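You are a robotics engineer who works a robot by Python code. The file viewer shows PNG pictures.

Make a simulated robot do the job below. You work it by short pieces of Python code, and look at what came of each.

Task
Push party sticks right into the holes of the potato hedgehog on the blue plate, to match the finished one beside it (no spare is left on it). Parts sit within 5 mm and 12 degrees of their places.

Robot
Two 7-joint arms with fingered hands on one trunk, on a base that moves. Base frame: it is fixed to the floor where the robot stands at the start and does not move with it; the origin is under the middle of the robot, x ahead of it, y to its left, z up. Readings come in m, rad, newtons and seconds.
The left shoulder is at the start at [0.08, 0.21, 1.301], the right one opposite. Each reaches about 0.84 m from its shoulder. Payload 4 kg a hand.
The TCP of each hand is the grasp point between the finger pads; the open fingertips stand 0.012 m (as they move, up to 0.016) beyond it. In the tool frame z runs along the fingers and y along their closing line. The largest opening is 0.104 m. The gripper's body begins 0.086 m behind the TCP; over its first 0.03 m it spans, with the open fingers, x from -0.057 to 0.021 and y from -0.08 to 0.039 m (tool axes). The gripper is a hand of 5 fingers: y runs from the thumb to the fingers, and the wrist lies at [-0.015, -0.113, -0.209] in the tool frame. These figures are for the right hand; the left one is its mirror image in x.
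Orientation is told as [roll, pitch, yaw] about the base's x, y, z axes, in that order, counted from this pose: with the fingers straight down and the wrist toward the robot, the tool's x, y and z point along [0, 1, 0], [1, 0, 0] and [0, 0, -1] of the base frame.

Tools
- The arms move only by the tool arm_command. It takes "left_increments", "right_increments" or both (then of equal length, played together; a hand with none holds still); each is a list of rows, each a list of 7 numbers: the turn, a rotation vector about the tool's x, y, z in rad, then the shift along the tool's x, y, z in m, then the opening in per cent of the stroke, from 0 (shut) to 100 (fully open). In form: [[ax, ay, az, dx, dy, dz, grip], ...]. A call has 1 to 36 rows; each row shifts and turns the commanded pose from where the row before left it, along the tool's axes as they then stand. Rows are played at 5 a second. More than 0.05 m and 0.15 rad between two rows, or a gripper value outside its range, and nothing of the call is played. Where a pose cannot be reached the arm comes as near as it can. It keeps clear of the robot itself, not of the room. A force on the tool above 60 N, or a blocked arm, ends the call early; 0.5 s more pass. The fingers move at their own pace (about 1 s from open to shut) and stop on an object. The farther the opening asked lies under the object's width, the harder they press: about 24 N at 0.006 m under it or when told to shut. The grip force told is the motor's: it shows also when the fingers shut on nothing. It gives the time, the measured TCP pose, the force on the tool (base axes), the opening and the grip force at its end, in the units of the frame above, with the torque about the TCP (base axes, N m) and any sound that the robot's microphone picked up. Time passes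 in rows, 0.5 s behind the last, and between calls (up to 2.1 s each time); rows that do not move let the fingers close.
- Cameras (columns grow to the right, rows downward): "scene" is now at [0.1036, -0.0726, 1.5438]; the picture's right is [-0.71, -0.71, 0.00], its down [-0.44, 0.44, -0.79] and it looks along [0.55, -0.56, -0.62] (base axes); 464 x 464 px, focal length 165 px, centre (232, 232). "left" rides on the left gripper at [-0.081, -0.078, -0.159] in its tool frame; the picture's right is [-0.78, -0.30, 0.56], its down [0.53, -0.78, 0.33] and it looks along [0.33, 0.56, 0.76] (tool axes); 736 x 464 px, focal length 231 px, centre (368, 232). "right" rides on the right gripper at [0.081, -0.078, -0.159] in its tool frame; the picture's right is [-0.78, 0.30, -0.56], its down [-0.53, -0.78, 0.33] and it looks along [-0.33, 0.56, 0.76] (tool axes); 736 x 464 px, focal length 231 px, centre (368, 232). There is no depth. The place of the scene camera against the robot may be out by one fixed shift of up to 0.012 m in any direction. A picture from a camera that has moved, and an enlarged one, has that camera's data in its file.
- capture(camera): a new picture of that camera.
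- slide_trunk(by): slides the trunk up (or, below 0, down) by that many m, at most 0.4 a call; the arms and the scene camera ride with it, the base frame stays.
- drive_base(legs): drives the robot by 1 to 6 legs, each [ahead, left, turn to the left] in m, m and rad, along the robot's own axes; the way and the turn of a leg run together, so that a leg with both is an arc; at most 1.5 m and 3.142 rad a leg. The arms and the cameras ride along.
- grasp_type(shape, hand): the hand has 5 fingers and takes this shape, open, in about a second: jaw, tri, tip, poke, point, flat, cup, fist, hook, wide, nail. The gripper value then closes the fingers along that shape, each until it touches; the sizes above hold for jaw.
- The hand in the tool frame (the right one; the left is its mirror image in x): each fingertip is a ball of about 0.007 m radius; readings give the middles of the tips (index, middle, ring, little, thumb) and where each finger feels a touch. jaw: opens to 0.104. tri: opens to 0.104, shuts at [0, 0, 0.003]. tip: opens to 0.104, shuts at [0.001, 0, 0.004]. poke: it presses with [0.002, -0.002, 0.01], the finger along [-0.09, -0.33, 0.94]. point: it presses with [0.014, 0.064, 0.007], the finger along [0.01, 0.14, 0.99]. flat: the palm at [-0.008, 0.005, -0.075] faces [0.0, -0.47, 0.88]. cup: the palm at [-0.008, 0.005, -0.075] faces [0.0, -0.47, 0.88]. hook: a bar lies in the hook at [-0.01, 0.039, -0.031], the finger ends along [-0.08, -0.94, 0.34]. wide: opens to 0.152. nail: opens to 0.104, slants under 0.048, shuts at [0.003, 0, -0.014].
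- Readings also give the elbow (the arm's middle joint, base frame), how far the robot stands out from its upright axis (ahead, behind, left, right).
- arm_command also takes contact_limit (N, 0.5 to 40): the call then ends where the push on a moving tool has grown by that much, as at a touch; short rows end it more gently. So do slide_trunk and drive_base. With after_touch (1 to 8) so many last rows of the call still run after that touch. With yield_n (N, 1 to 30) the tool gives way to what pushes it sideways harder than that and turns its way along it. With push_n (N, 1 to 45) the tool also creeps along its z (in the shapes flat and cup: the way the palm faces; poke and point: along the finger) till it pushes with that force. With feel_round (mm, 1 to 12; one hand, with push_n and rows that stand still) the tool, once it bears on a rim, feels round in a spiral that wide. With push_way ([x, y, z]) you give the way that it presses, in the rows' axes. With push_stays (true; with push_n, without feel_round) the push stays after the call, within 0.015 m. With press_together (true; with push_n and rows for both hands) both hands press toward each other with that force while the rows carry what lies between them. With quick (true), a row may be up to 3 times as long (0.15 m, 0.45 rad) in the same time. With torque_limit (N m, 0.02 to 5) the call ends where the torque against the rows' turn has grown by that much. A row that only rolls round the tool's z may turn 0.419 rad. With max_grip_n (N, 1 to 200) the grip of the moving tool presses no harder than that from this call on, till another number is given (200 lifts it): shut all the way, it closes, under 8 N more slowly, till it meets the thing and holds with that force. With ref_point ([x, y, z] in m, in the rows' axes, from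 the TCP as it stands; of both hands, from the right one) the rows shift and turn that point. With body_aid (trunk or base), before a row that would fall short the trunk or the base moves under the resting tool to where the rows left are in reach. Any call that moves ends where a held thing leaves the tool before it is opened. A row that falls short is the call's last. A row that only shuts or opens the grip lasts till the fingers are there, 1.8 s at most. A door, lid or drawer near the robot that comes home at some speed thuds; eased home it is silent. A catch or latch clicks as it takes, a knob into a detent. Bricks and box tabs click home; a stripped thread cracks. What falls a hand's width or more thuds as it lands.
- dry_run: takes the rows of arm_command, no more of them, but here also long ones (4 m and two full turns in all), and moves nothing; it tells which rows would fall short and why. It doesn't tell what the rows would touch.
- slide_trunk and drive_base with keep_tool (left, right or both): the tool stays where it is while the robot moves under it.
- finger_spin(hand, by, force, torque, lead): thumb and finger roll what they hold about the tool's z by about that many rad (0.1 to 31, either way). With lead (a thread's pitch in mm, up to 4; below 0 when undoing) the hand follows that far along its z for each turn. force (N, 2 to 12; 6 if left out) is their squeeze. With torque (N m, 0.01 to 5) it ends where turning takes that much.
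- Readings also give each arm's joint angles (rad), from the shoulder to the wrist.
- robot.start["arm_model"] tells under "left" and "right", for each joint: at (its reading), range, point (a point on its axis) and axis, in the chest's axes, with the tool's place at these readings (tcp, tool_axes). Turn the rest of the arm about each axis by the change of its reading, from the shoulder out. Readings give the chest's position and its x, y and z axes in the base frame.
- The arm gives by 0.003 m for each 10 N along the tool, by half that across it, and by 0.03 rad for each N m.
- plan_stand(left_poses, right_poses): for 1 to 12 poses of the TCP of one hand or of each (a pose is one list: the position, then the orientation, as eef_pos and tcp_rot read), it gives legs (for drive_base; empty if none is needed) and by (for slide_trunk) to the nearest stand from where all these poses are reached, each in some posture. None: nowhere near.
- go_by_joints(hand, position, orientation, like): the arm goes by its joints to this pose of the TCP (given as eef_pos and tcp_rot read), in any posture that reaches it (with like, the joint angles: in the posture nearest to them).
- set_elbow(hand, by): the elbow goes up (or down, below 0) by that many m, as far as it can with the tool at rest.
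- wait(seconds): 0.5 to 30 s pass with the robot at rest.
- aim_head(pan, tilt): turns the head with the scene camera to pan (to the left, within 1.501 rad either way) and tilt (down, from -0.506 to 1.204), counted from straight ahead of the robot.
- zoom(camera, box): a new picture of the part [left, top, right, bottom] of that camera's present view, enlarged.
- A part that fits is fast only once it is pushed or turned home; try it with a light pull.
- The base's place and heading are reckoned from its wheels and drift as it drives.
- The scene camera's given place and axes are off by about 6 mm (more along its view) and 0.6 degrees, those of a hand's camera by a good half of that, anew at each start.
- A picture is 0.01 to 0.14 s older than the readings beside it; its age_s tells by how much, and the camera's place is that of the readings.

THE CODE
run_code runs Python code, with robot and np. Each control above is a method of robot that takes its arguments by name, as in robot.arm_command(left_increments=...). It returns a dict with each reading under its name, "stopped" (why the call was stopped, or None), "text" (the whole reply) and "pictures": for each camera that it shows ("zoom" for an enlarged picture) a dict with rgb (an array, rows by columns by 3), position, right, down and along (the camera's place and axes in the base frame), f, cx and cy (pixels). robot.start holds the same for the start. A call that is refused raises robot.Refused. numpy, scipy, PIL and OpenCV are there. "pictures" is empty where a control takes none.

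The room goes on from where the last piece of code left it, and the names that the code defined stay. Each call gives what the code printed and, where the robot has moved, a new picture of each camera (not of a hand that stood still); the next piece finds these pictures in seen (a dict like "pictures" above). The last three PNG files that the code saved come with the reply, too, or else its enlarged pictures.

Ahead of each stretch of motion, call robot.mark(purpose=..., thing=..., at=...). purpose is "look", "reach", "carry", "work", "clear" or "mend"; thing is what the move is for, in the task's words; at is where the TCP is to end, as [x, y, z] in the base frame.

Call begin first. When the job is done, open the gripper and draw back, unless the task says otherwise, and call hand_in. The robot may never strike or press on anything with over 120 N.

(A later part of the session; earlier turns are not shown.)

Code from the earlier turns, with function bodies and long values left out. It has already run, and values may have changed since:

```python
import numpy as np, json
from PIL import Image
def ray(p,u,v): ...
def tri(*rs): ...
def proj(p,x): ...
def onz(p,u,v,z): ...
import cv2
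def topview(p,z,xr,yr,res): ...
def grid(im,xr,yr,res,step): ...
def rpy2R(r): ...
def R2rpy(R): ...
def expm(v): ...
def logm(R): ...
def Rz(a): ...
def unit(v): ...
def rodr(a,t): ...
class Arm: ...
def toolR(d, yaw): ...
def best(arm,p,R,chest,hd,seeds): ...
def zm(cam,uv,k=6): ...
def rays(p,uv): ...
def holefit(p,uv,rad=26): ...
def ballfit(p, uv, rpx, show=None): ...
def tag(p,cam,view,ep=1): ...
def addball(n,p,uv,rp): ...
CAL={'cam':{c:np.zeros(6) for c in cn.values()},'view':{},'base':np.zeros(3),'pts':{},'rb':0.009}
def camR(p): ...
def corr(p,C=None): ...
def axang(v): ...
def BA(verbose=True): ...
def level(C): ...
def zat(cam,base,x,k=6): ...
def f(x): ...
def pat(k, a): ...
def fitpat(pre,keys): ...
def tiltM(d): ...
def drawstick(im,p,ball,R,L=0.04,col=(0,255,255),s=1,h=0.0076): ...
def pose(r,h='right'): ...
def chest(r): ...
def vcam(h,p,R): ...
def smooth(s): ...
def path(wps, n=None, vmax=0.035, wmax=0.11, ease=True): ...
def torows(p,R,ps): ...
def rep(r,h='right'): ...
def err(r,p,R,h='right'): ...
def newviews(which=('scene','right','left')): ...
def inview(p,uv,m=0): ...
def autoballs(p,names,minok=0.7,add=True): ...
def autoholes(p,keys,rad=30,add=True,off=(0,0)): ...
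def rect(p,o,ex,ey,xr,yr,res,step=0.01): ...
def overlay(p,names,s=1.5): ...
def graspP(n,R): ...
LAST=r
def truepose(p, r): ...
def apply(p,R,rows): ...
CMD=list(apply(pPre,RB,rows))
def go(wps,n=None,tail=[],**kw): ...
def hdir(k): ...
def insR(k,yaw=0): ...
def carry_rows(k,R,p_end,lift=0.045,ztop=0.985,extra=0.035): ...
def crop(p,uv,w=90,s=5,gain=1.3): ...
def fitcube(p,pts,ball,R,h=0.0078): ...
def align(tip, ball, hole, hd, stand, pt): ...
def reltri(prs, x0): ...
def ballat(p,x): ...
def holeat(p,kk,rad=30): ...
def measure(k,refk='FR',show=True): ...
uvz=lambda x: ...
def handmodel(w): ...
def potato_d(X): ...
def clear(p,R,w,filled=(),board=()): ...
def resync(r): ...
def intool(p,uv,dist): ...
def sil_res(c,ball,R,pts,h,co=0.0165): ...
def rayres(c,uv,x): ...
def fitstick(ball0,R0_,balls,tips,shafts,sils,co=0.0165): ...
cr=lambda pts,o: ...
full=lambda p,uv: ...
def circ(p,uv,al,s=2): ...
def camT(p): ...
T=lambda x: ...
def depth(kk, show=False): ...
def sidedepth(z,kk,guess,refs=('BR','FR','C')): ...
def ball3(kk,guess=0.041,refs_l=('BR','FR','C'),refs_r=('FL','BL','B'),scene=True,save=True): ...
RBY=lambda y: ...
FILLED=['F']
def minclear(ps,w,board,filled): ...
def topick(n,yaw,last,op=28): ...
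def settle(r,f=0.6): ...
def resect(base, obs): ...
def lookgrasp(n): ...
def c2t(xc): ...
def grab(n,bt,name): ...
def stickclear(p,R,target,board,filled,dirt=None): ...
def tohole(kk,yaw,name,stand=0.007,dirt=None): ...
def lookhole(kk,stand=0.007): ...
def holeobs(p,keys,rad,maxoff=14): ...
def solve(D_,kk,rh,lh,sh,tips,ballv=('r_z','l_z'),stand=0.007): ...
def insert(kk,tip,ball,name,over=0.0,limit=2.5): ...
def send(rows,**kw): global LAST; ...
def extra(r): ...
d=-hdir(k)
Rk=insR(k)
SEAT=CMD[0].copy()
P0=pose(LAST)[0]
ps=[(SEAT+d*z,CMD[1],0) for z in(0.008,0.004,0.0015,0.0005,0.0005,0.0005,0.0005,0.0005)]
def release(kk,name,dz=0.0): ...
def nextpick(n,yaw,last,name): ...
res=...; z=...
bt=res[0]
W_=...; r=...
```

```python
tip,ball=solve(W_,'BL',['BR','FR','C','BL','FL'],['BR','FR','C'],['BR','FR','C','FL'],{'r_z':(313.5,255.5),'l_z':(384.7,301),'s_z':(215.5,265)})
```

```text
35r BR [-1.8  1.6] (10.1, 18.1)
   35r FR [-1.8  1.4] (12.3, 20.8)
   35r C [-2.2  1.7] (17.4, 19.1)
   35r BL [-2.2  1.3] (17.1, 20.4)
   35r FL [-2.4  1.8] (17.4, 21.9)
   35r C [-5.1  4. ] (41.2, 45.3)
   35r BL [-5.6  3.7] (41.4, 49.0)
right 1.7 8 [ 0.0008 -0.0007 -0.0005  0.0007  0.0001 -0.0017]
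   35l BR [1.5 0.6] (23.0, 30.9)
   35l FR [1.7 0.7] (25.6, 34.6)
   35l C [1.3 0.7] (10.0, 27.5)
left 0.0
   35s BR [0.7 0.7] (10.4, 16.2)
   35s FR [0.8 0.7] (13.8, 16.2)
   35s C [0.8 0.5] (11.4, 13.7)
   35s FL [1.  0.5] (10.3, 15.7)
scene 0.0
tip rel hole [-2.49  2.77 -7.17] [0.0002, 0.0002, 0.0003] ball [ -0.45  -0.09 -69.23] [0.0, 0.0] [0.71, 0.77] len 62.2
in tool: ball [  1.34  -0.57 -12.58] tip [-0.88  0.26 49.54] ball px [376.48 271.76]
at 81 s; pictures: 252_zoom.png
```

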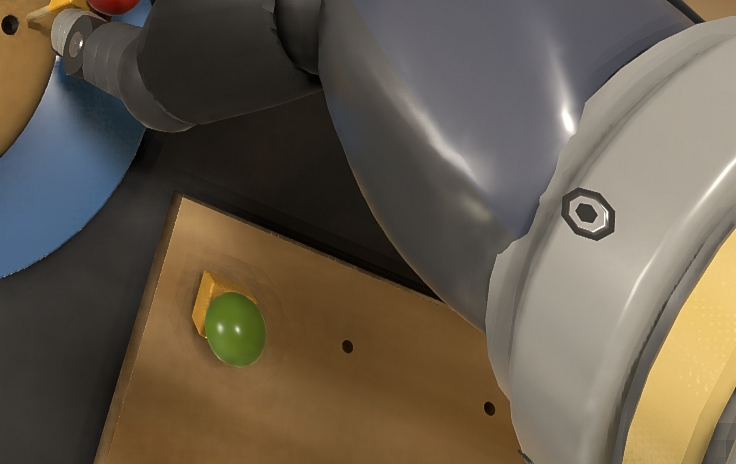

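```python
def tomouth(kk,tip,ball,D_,stand=0.0015):
    pt=CMD[0].copy();p2,R2=align(tip,ball,CAL['pts']['h'+kk],hdir(kk),stand,pt)
    r=go([(p2,R2,0)],3,tail=[[0]*7]);settle(r,0.3)
    o1,C1=camT(D_['r']);return C1.T@(tip-o1),C1.T@(ball-o1)
def recheck(kk,tc,bc,rh,lh):
    D_=newviews(('right','left'));P=CAL['pts'];x=P['h'+kk]+hdir(kk)*0.02
    D_['r_w']=zat('right',D_['r'],P['hC'],2.5);D_['r_z']=zat('right',D_['r'],x,6);D_['l_z']=zat('left',D_['l'],x,6)
    resect(D_['r'],holeobs(D_['r_w'],rh,18)+holeobs(D_['r_z'],rh,36));resect(D_['l'],holeobs(D_['l_z'],lh,30))
    o,C=camT(D_['r']);tip=o+C@tc;ball=o+C@bc;Rk=insR(kk)
    print('tip rel hole',(Rk.T@(tip-P['h'+kk])*1000).round(2),'ball',(Rk.T@(ball-P['h'+kk])*1000).round(2))
    ims=[]
    for a in('r_z','l_z'):
        q=proj(corr(D_[a]),tip);im,o_=crop(D_[a],q,60,5,1.15);cv2.drawMarker(im,tuple(((q-o_[:2])*5).astype(int)),(0,255,255),0,12,1)
        qh=proj(corr(D_[a]),P['h'+kk]);cv2.drawMarker(im,tuple(((qh-o_[:2])*5).astype(int)),(255,0,255),1,12,1);ims.append(im);print(a,q)
    Image.fromarray(np.hstack(ims)).save('tip.png');return tip,ball,D_
tc,bc=tomouth('BL',tip,ball,W_)
tip,ball,W2=recheck('BL',tc,bc,['BR','FR','C','FL'],['BR','FR','C'])
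```

```text
t 82.5 stopped None right [0.9875, -0.6598, 0.9199] [0.556, 0.275, -0.34] F [0.7, 0.4, 0.0] T [0.02, 0.01, 0.0] w 0.0112 gf 12.4 q [0.557, 0.653, -0.386, 1.107, 0.768, -1.408, 0.012]
err tool axes mm [-1.3 -0.5 -1.4] deg [ 0.    0.18 -0.18]
right_touch [[0.0007, 0.008, 0.0038], None, None, None, [-0.0005, -0.008, 0.0031]]
   36r BR [-2.1  1.2] (8.1, 15.3)
   36r FR [-2.2  1.2] (11.8, 20.1)
   36r C [-2.4  1.4] (17.1, 19.0)
   36r FL [-2.3  1.5] (17.9, 21.6)
   36r BR [-4.7  2.5] (26.6, 48.3)
   36r C [-5.4  3. ] (40.9, 44.9)
   36l BR [1.4 1. ] (22.5, 30.5)
   36l FR [1.6 0.9] (25.0, 34.6)
   36l C [1.6 0.8] (9.8, 27.1)
tip rel hole [-0.61 -0.65 -1.55] ball [ -0.77  -0.63 -63.71]
r_z [314.1435 260.6954]
l_z [391.3556 288.5895]
at 83 s; pictures: scene, right, tip.png
```

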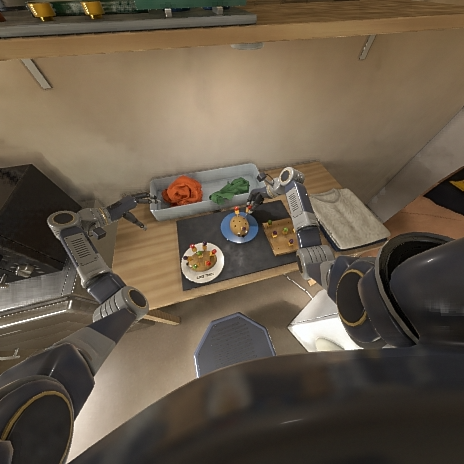

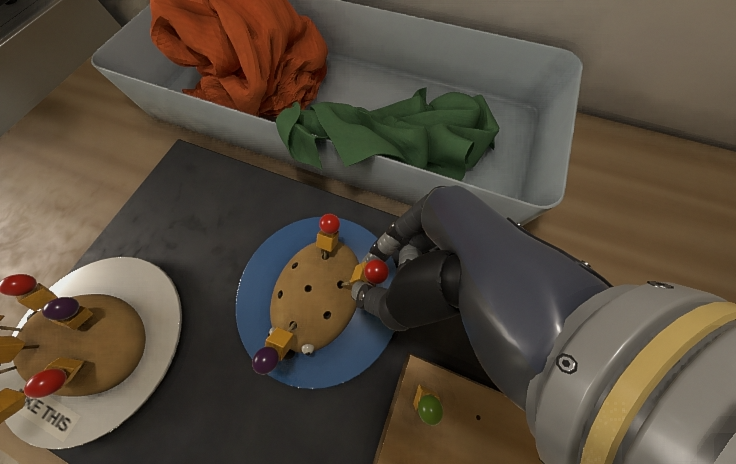

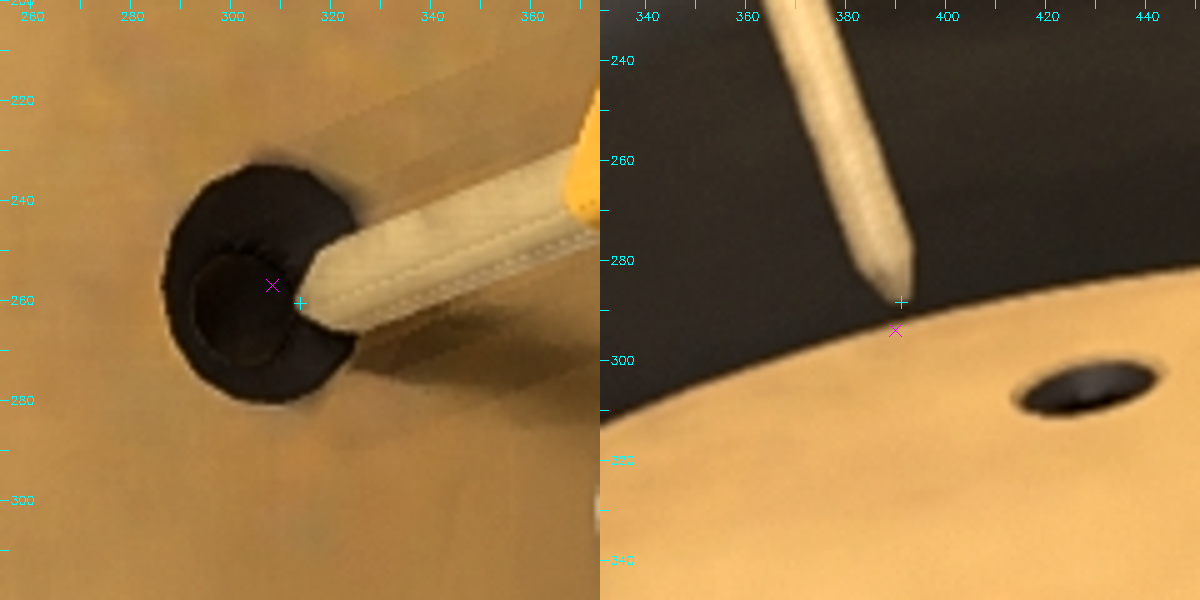

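```python
def insert(kk,tip,ball,name,over=0.003,limit=3.0):
    P=CAL['pts'];dd=-hdir(kk);h=P['h'+kk];o=tip-h;lat=-(o-dd*(o@dd));s0=-(o@dd)
    ax=np.cross(unit(tip-ball),dd);dR=expm(ax);p0,Rr=CMD
    pa=tip+lat+dR@(p0-tip);trav=-((ball-h)@dd)-0.0403
    zs=([s0*0.3,s0*0.65] if s0>0.003 else [])+[s0-0.0003,s0+0.002,s0+0.0045,s0+0.008,s0+0.012,s0+0.0165,trav-0.002,trav]+[trav+z for z in np.arange(0.0015,over+1e-4,0.0015)]
    ps=[(pa+dd*z,dR@Rr,0) for i,z in enumerate(zs)]
    robot.mark(purpose='work',thing=name,at=(pa+dd*trav).round(4).tolist())
    P0=pose(LAST)[0]
    r=send(torows(p0,Rr,ps),contact_limit=limit)
    if r['stopped']: CMD[:]=pose(r)
    print('went',(insR(kk).T@(pose(r)[0]-P0)*1000).round(1),'of',round(trav*1000,1),'F',(insR(kk).T@np.array(r['right_force'])).round(1));return r
r=insert('BL',tip,ball,'red party stick')
z=depth('BL');s=sidedepth(z,'BL',0.040)
```

```text
t 85.4 stopped stopped in row 10 (right hand): the force on the tool changed by as much as was asked; the commanded pose now lies on the row's line, as far along as the tool got right [0.9873, -0.6455, 0.899] [0.556, 0.275, -0.34] F [-0.7, -0.9, 0.9] T [0.01, 0.02, 0.0] w 0.0112 gf 12.1 q [0.539, 0.609, -0.391, 1.105, 0.754, -1.361, 0.005]
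err tool axes mm [-0.5 -0.5 -2.1] deg [ 0.02  0.28 -0.13]
right_touch [[0.0009, 0.008, 0.0036], None, None, None, [-0.0002, -0.0085, 0.0036]]
went [ 1.1  0.6 25.3] of 23.4 F [-0.6 -0.6 -1.2]
ball along axis 40.6 mm, off 1.2 mm, ok 0.87 shift [1.4 0.7]
at 85 s; pictures: scene, right, 262_zoom.png
```

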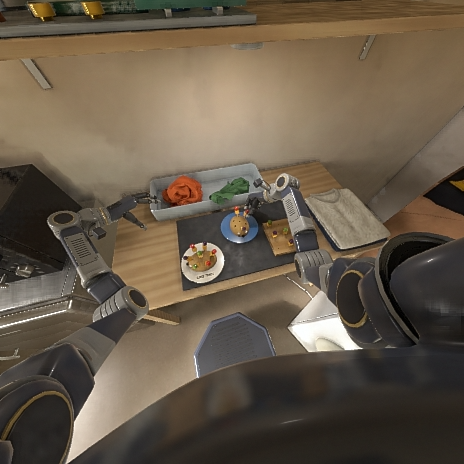

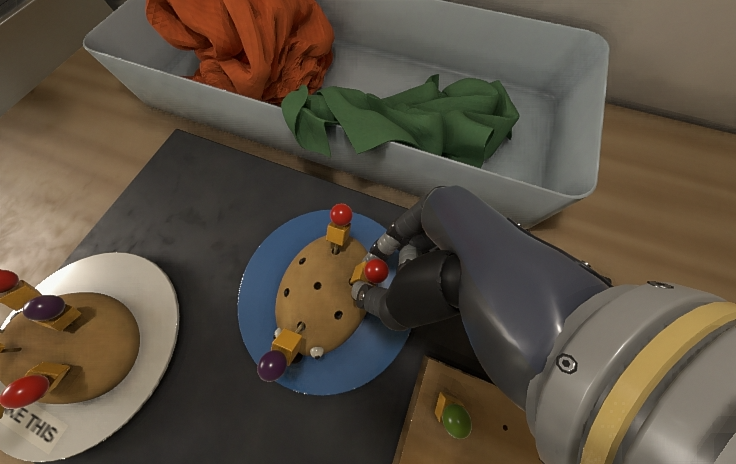

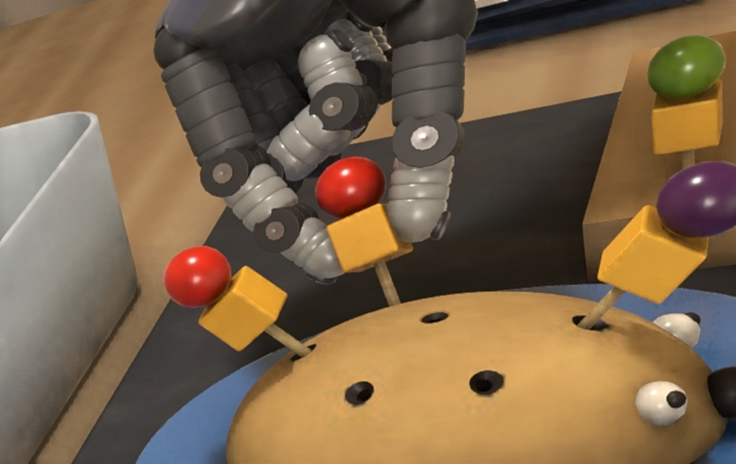

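```python
r=release('BL','red party stick');print(r['right_width'])
if r['right_width']>0.022:
    res=nextpick('Pb',0,'BL','purple party stick')
    z=depth('BL');sidedepth(z,'BL',0.040)
```

```text
t 86.9 stopped None right [0.9874, -0.6454, 0.8988] [0.556, 0.275, -0.34] F [0.6, -0.4, 0.7] T [0.0, 0.0, 0.0] w 0.0262 gf 0.1 q [0.539, 0.609, -0.391, 1.107, 0.754, -1.361, 0.005]
err tool axes mm [0.  0.1 0.2] deg [0. 0. 0.]
right_mean force [-0.22, -0.12, 0.19]
0.0262
15 max turn 0.091 max step 0.032 clear (9, 'Ga') (28, 'BL')
every row is in reach
t 90.4 stopped None right [0.8311, -0.6783, 0.8827] [-0.002, 0.001, -0.421] F [0.3, -0.7, 0.1] T [-0.02, 0.01, 0.0] w 0.0288 gf 0.0 q [0.894, -0.03, -0.442, 1.836, 0.243, -1.213, -0.424]
err tool axes mm [-0.1 -0.7 -1.4] deg [ 0.06 -0.11  0.13]
used ['Ga', 'Pb', 'Pc', 'W'] cost 2.6 view [ 0.0006 -0.0008  0.0003  0.0007 -0.0007 -0.0031]
ball in tool mm [  1.334    0.5181 -11.172 ]
ball along axis 40.0 mm, off 0.8 mm, ok 0.67 shift [1.1 1.1]
at 90 s; pictures: scene, right, 268_zoom.png, 269_zoom.png, 271_zoom.png
```

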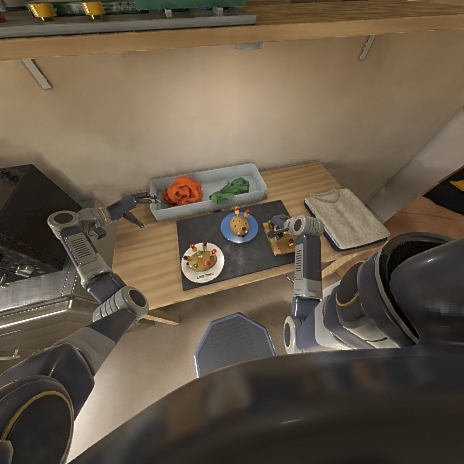

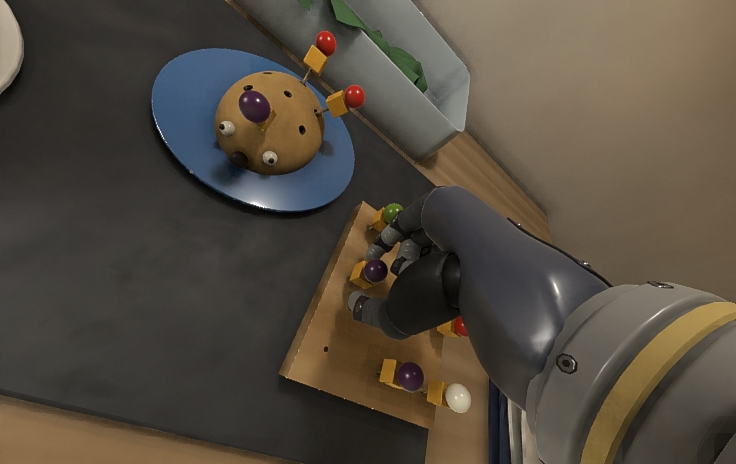

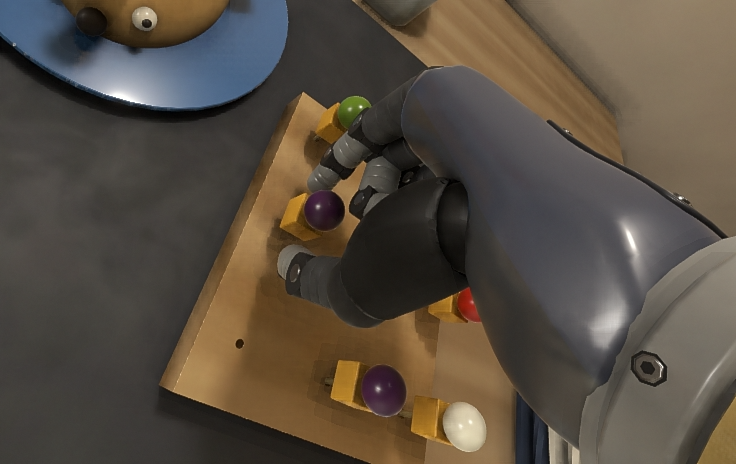

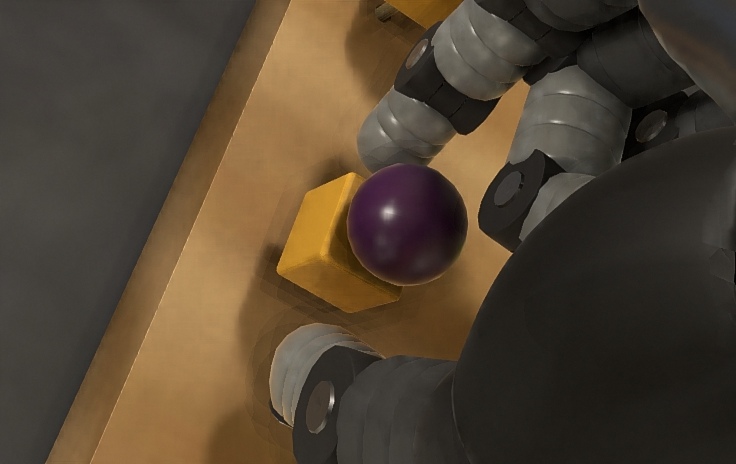

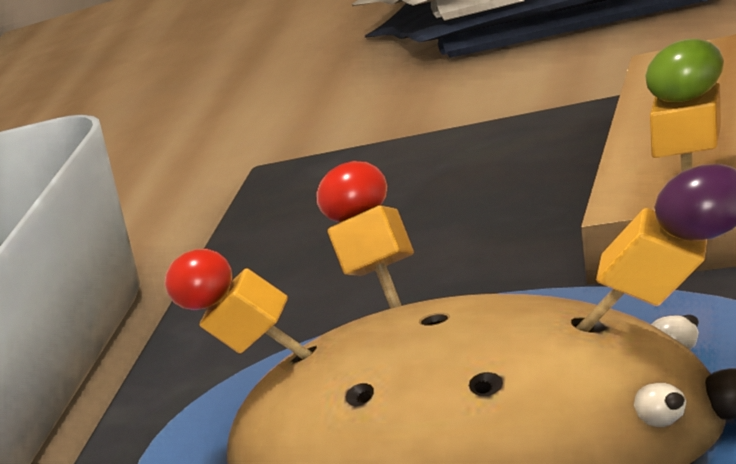

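```python
DIR_T=unit([-0.012,-0.016,1])
bt=res[0]
if grab('Pb',bt,'purple party stick'):
    r=tohole('BR',0,'purple party stick')
    if r: W_=lookhole('BR')
```

```text
t 92.3 stopped None right [0.834, -0.6786, 0.8818] [-0.002, 0.001, -0.421] F [-0.1, -0.5, -0.6] T [0.01, -0.01, -0.02] w 0.0101 gf 11.7 q [0.888, -0.028, -0.447, 1.834, 0.239, -1.21, -0.415]
err tool axes mm [ 0.2  1.6 -0.7] deg [ 0.02 -0.05  0.05]
right_mean force [0.3, -0.42, 0.05]
right_touch [[0.0007, 0.007, 0.0042], None, None, None, [0.0001, -0.0091, 0.0023]]
held True ball px [377.6802 274.3974] 0.6555555555555556 [0.0014, 0.011, 0.0037] [0.0003, -0.0132, 0.0041]
19 max turn 0.062 max step 0.036 hand (16, 'Ga') stick (29, 'Gb') potato 7
every row is in reach
t 96.5 stopped None right [1.0329, -0.5652, 0.9246] [-0.501, 0.248, -0.474] F [0.5, -0.7, 0.8] T [0.0, 0.0, 0.02] w 0.0091 gf 12.3 q [0.003, 0.812, -0.75, 1.056, -0.073, -1.625, 0.463]
err tool axes mm [ 0.9  0.9 -1.4] deg [-0.33 -0.19 -0.24]
right_touch [[0.0, 0.0071, 0.004], None, None, None, [0.0014, -0.0094, 0.0039]]
at 97 s; pictures: scene, right, w.png, r.png, l.png
```

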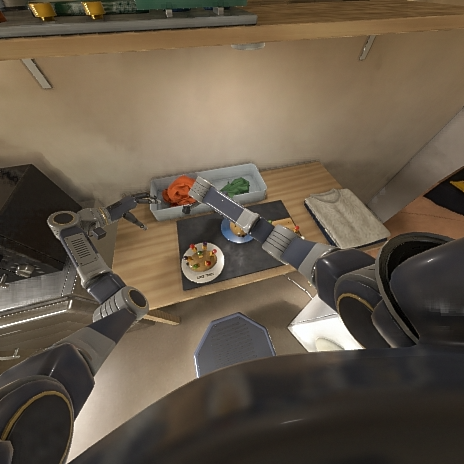

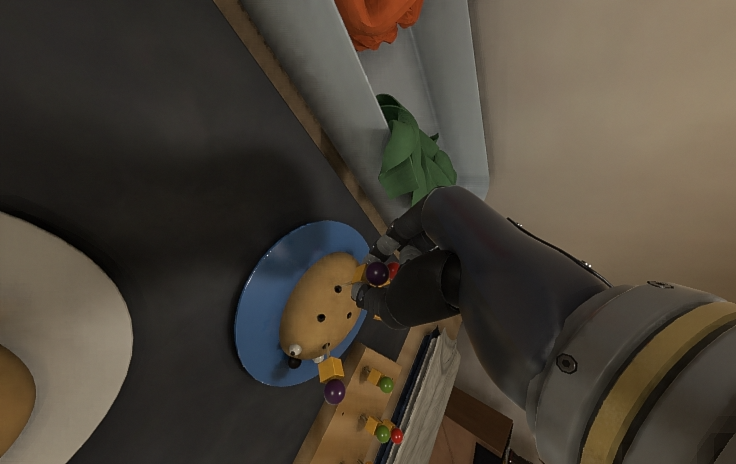

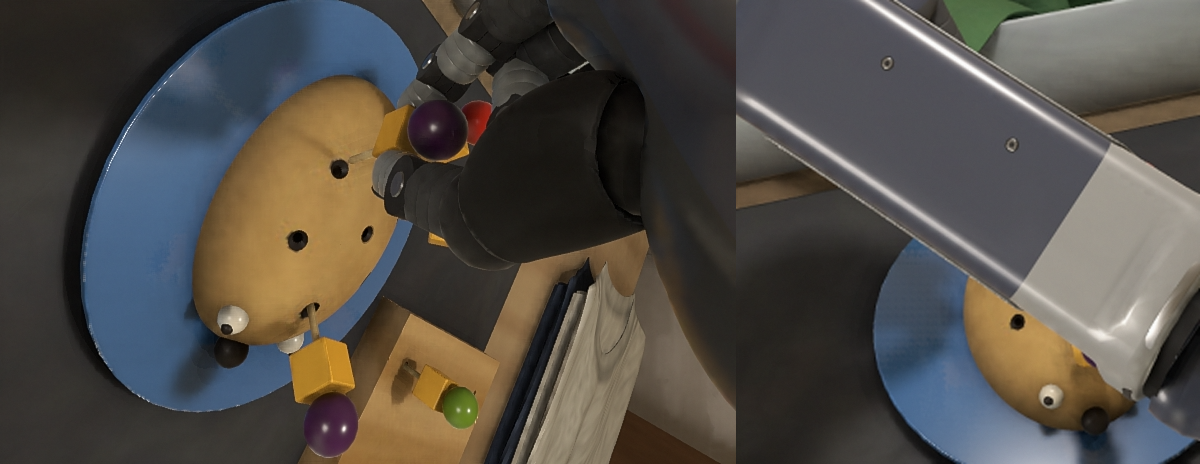

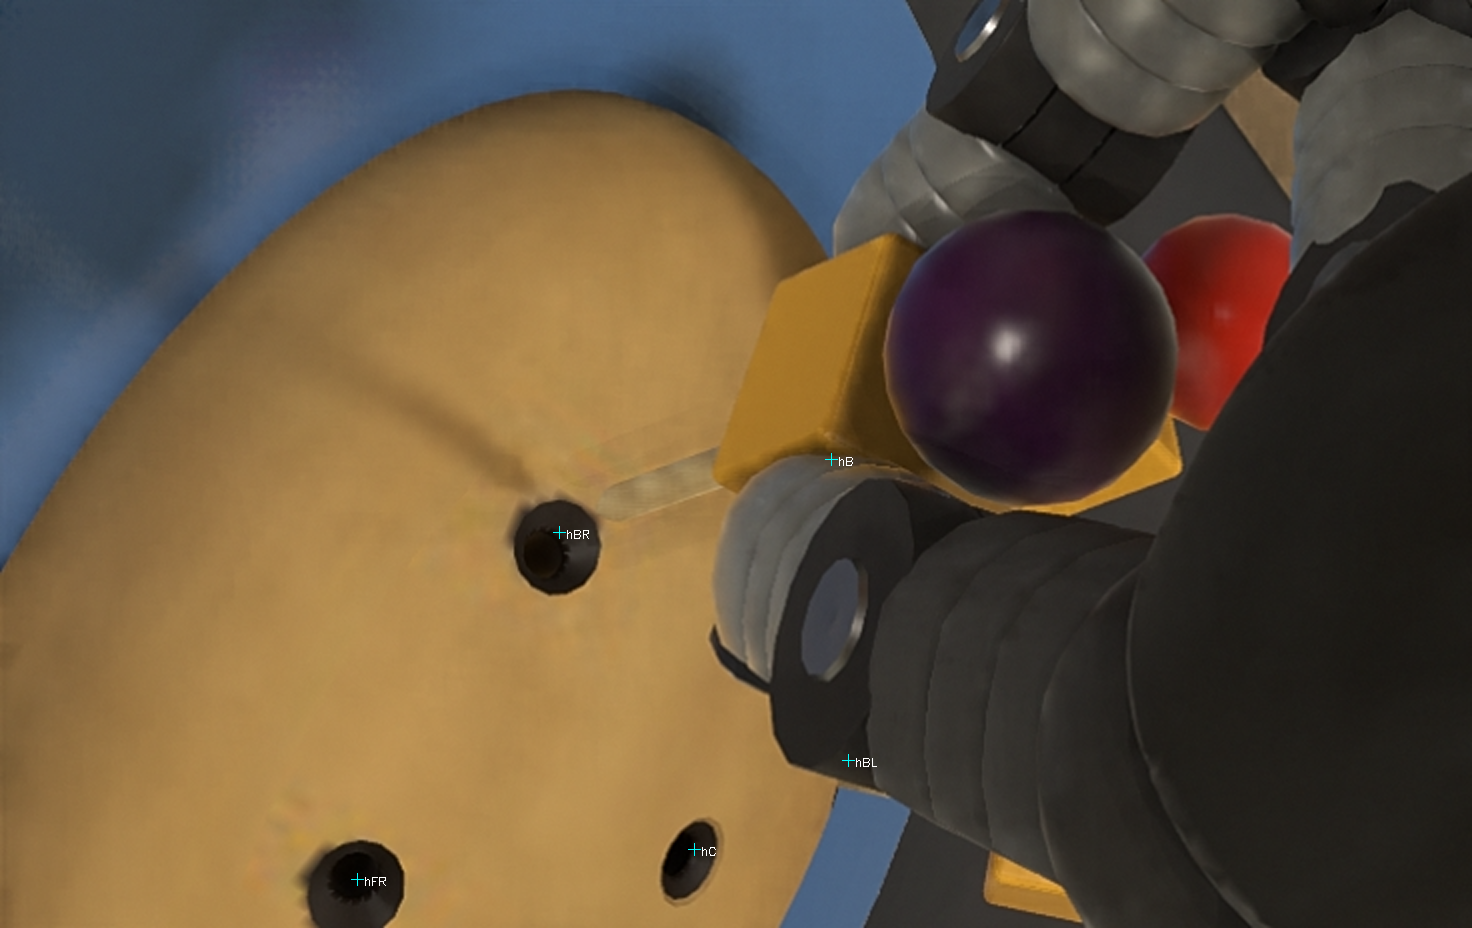

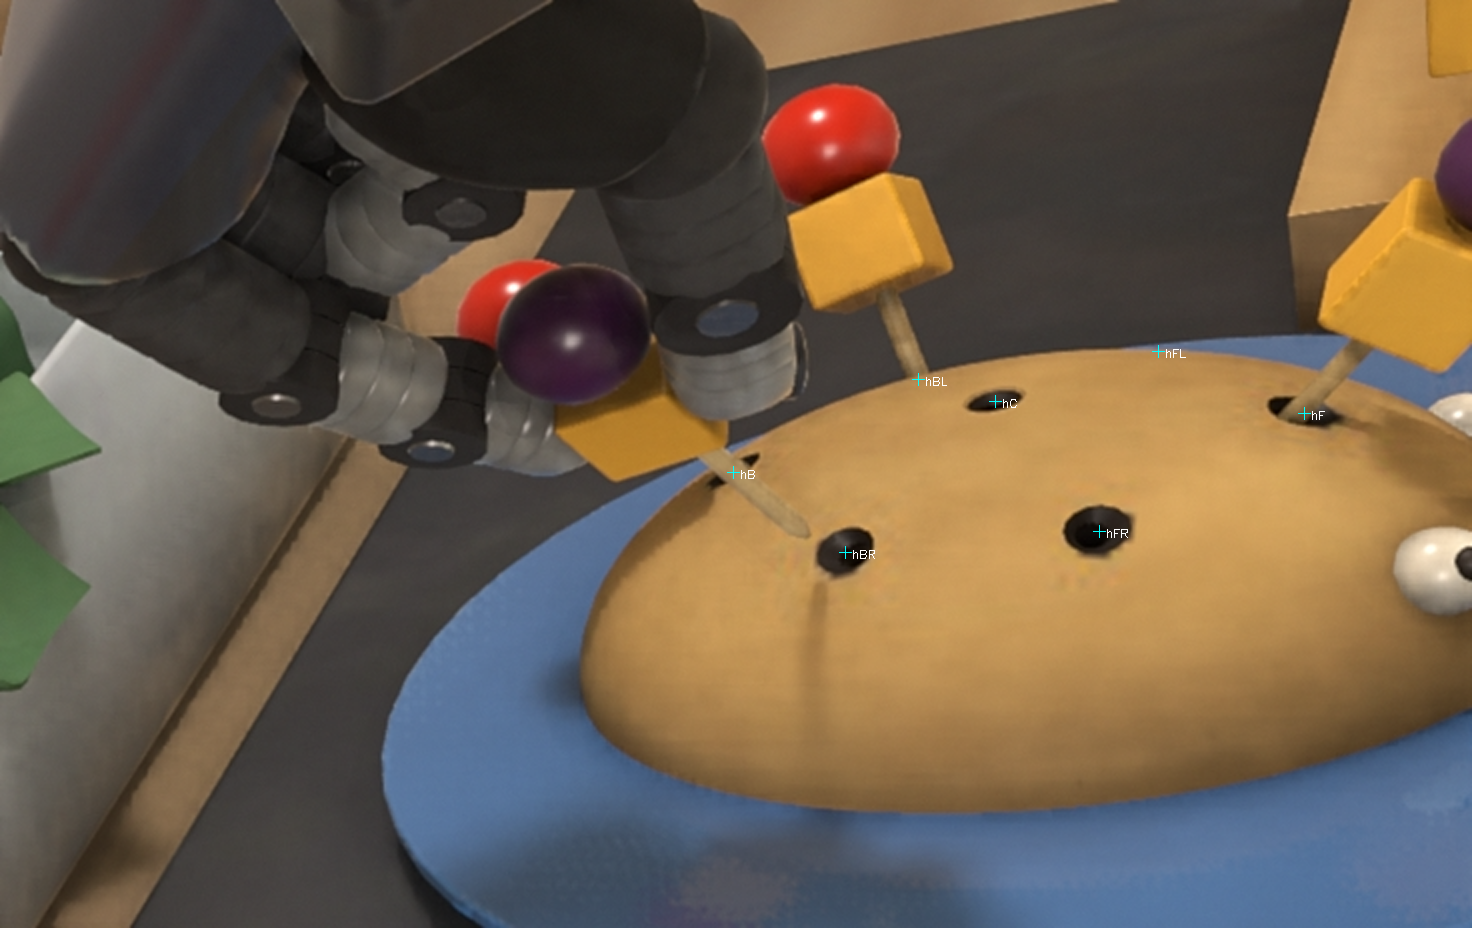

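```python
tip,ball=solve(W_,'BR',['BR','FR','C'],['BR','FR','C'],[],{'r_z':(298.3,254.5),'l_z':(405,268.5)})
def showtip(D_,kk,tip,keys=('r_z','l_z')):
    ims=[]
    for a in keys:
        p=dict(D_[a]);q=proj(corr(D_[a]),tip);im,o_=crop(p,q,50,7,1.0)
        f=im.astype(float);m=np.median(f.reshape(-1,3),0);im2=np.clip((f-m)*3+140,0,255).astype(np.uint8)
        cv2.drawMarker(im2,tuple(((q-o_[:2])*7).astype(int)),(255,0,0),0,12,1);ims.append(im2);print(a,q)
    Image.fromarray(np.hstack(ims)).save('tip.png')
showtip(W_,'BR',tip)
```

```text
41r BR [-0.8  2.3] (18.9, 19.9)
   41r FR [-0.9  2.4] (19.7, 21.4)
   41r C [-0.8  2.1] (9.7, 16.9)
   41r BR [-1.8  6.2] (45.8, 48.4)
   41r C [-2.4  5.3] (23.7, 41.8)
right 2.0 8 [ 0.0002 -0.001  -0.0003 -0.0003  0.001   0.0011]
   41l BR [-0.7 -0.3] (22.6, 30.4)
   41l FR [-0.7 -0.3] (25.1, 34.1)
   41l C [-0.4 -0.5] (9.5, 26.7)
left 0.0
tip rel hole [ 0.07  1.76 -6.16] [0.0001, 0.0001] ball [  0.11   0.46 -67.48] [0.0003, 0.0003] [0.46, 0.7] len 61.3
in tool: ball [ -0.9   -0.37 -10.93] tip [-1.57 -0.41 50.4 ] ball px [377.48 273.69]
r_z [298.2762 255.3718]
l_z [404.5114 268.7592]
at 97 s; pictures: tip.png
```

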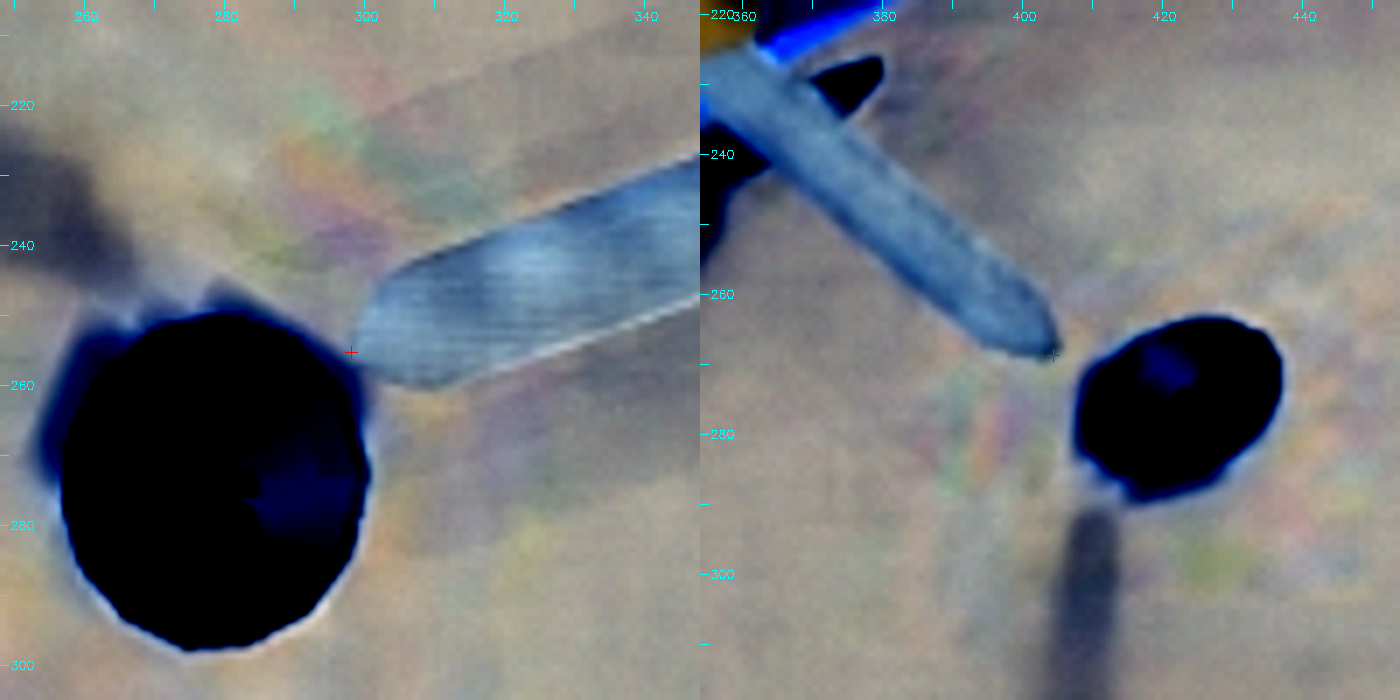

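```python
r=insert('BR',tip,ball,'purple party stick')
z=depth('BR');s=sidedepth(z,'BR',0.040,refs=('FR','C'))
```

```text
t 99.6 stopped stopped in row 12 (right hand): the force on the tool changed by as much as was asked; the commanded pose now lies on the row's line, as far along as the tool got right [1.0178, -0.5741, 0.9007] [-0.504, 0.267, -0.493] F [-0.4, -0.1, 0.1] T [-0.05, 0.03, 0.0] w 0.0091 gf 12.1 q [0.042, 0.773, -0.784, 1.049, -0.07, -1.595, 0.48]
err tool axes mm [-0.  -1.6 -1.2] deg [ 0.12 -0.    0.29]
right_touch [[0.0011, 0.0079, 0.0041], None, None, None, [0.0012, -0.0084, 0.0029]]
went [-0.5 -2.6 29.5] of 27.2 F [-0.2 -0.3  0.1]
ball along axis 39.2 mm, off 0.4 mm, ok 0.68 shift [-0.5 -0.5]
at 100 s; pictures: scene, right, 289_zoom.png
```

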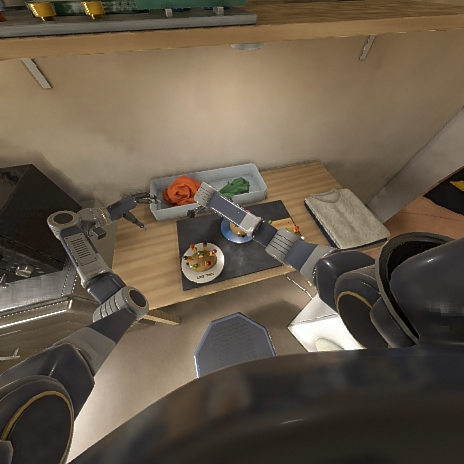

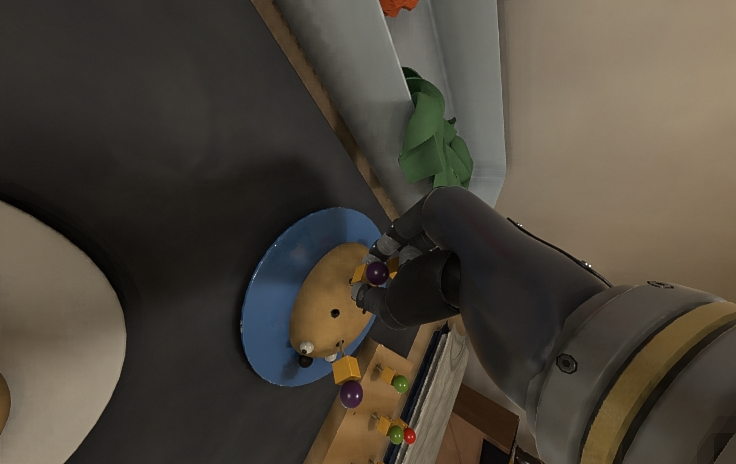

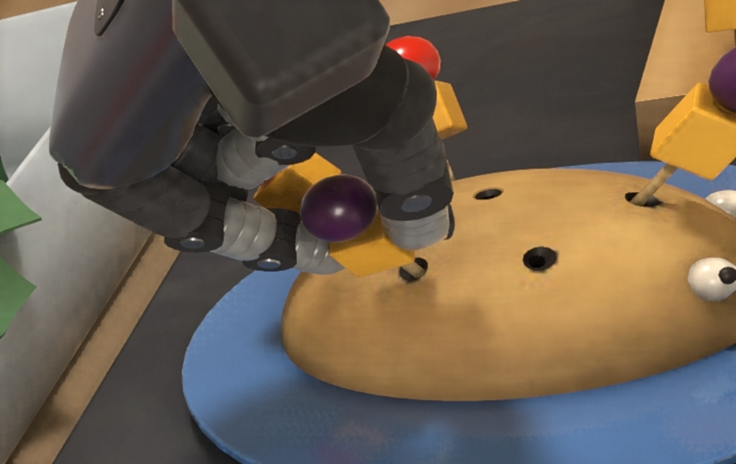

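```python
r=release('BR','purple party stick');print(r['right_width'])
if r['right_width']>0.022:
    res=nextpick('Gb',0,'BR','green party stick')
    z=depth('BR');sidedepth(z,'BR',0.040,refs=('FR','C'))
```

```text
t 101.1 stopped None right [1.0176, -0.5741, 0.9005] [-0.504, 0.267, -0.493] F [0.2, 0.6, 0.0] T [0.01, -0.03, 0.0] w 0.0276 gf 0.0 q [0.042, 0.773, -0.784, 1.049, -0.07, -1.595, 0.48]
err tool axes mm [ 0.  -0.1  0.3] deg [0. 0. 0.]
right_mean force [0.35, 0.02, 0.26]
0.0276
19 max turn 0.053 max step 0.035 clear (10, 'Pc') (99, '')
every row is in reach
t 105.3 stopped None right [0.8145, -0.7275, 0.8805] [0.003, 0.007, -0.421] F [0.3, -0.5, 0.0] T [0.02, -0.05, -0.03] w 0.0296 gf 0.0 q [0.998, 0.077, -0.419, 1.742, 0.354, -1.253, -0.536]
err tool axes mm [0.6 1.3 0.8] deg [0.4  0.17 0.13]
used ['Ga', 'Gb', 'Rb', 'Pc', 'W'] cost 17.3 view [ 0.0007  0.0008 -0.001  -0.0017 -0.0005  0.0002]
ball in tool mm [  0.2365  -1.0652 -13.0881]
ball along axis 38.6 mm, off 1.2 mm, ok 0.53 shift [ -9.7 -11.4]
at 105 s; pictures: scene, right, 295_zoom.png, 296_zoom.png, 298_zoom.png
```

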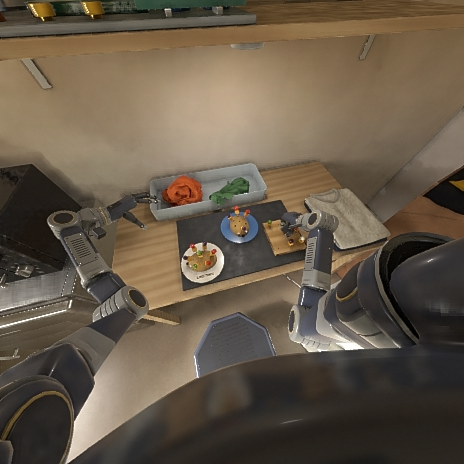

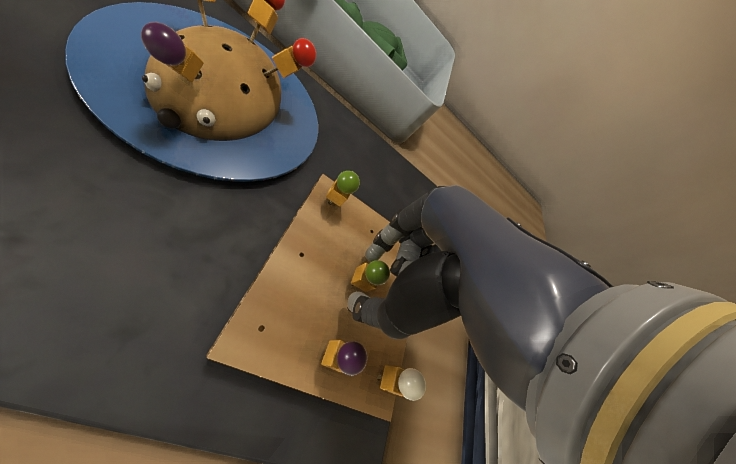

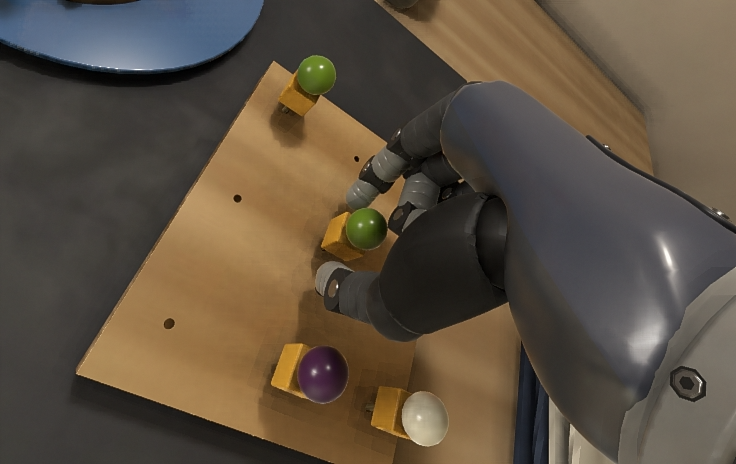

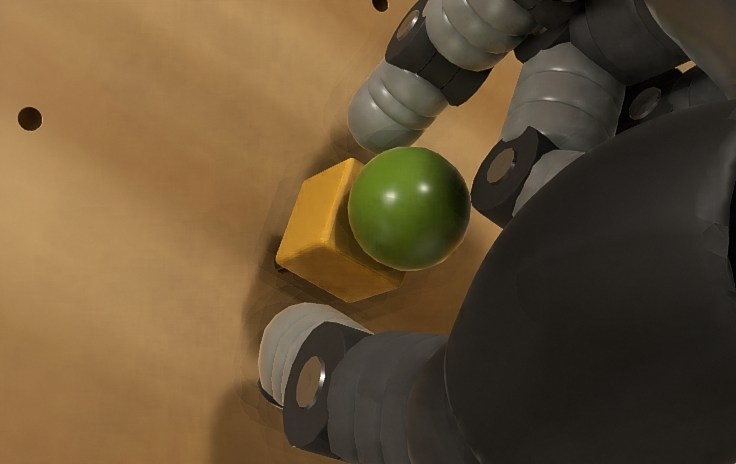

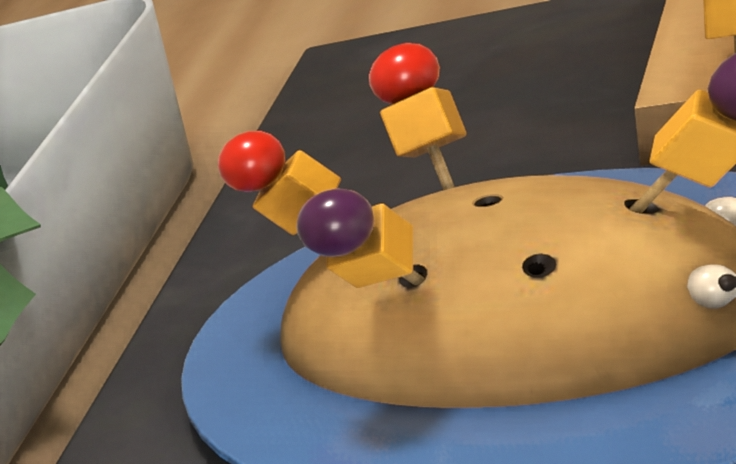

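```python
bt=res[0]
if grab('Gb',bt,'green party stick'):
    r=tohole('C',0,'green party stick')
    if r: W_=lookhole('C')
```

```text
t 107.6 stopped None right [0.8132, -0.7282, 0.8821] [0.001, 0.008, -0.42] F [-2.1, 0.0, 0.7] T [0.0, 0.01, 0.01] w 0.0128 gf 11.6 q [0.998, 0.08, -0.419, 1.744, 0.356, -1.258, -0.534]
err tool axes mm [-0.6  0.3 -0.4] deg [ 0.22 -0.05 -0.01]
right_mean force [-0.49, 0.41, -0.12]
right_touch [[0.0013, 0.0077, 0.0032], None, None, None, [-0.0002, -0.0081, 0.0026]]
held True ball px [376.3033 269.6514] 0.7555555555555555 [0.0017, 0.0126, 0.0044] [-0.0001, -0.0124, 0.0033]
18 max turn 0.003 max step 0.033 hand (19, 'Pc') stick (29, 'BL') potato 7
every row is in reach
t 111.5 stopped None right [0.9816, -0.6009, 0.9408] [0.01, -0.014, -0.416] F [0.3, 0.2, -0.8] T [0.0, -0.01, 0.01] w 0.0139 gf 12.5 q [0.499, 0.391, -0.682, 1.662, 0.089, -1.319, 0.281]
err tool axes mm [ 0.3 -1.1  0.6] deg [ 0.12 -0.11 -0.16]
right_touch [[0.0031, 0.0094, 0.002], None, None, None, [0.0007, -0.0071, 0.0023]]
at 111 s; pictures: scene, right, w.png, r.png, l.png
```

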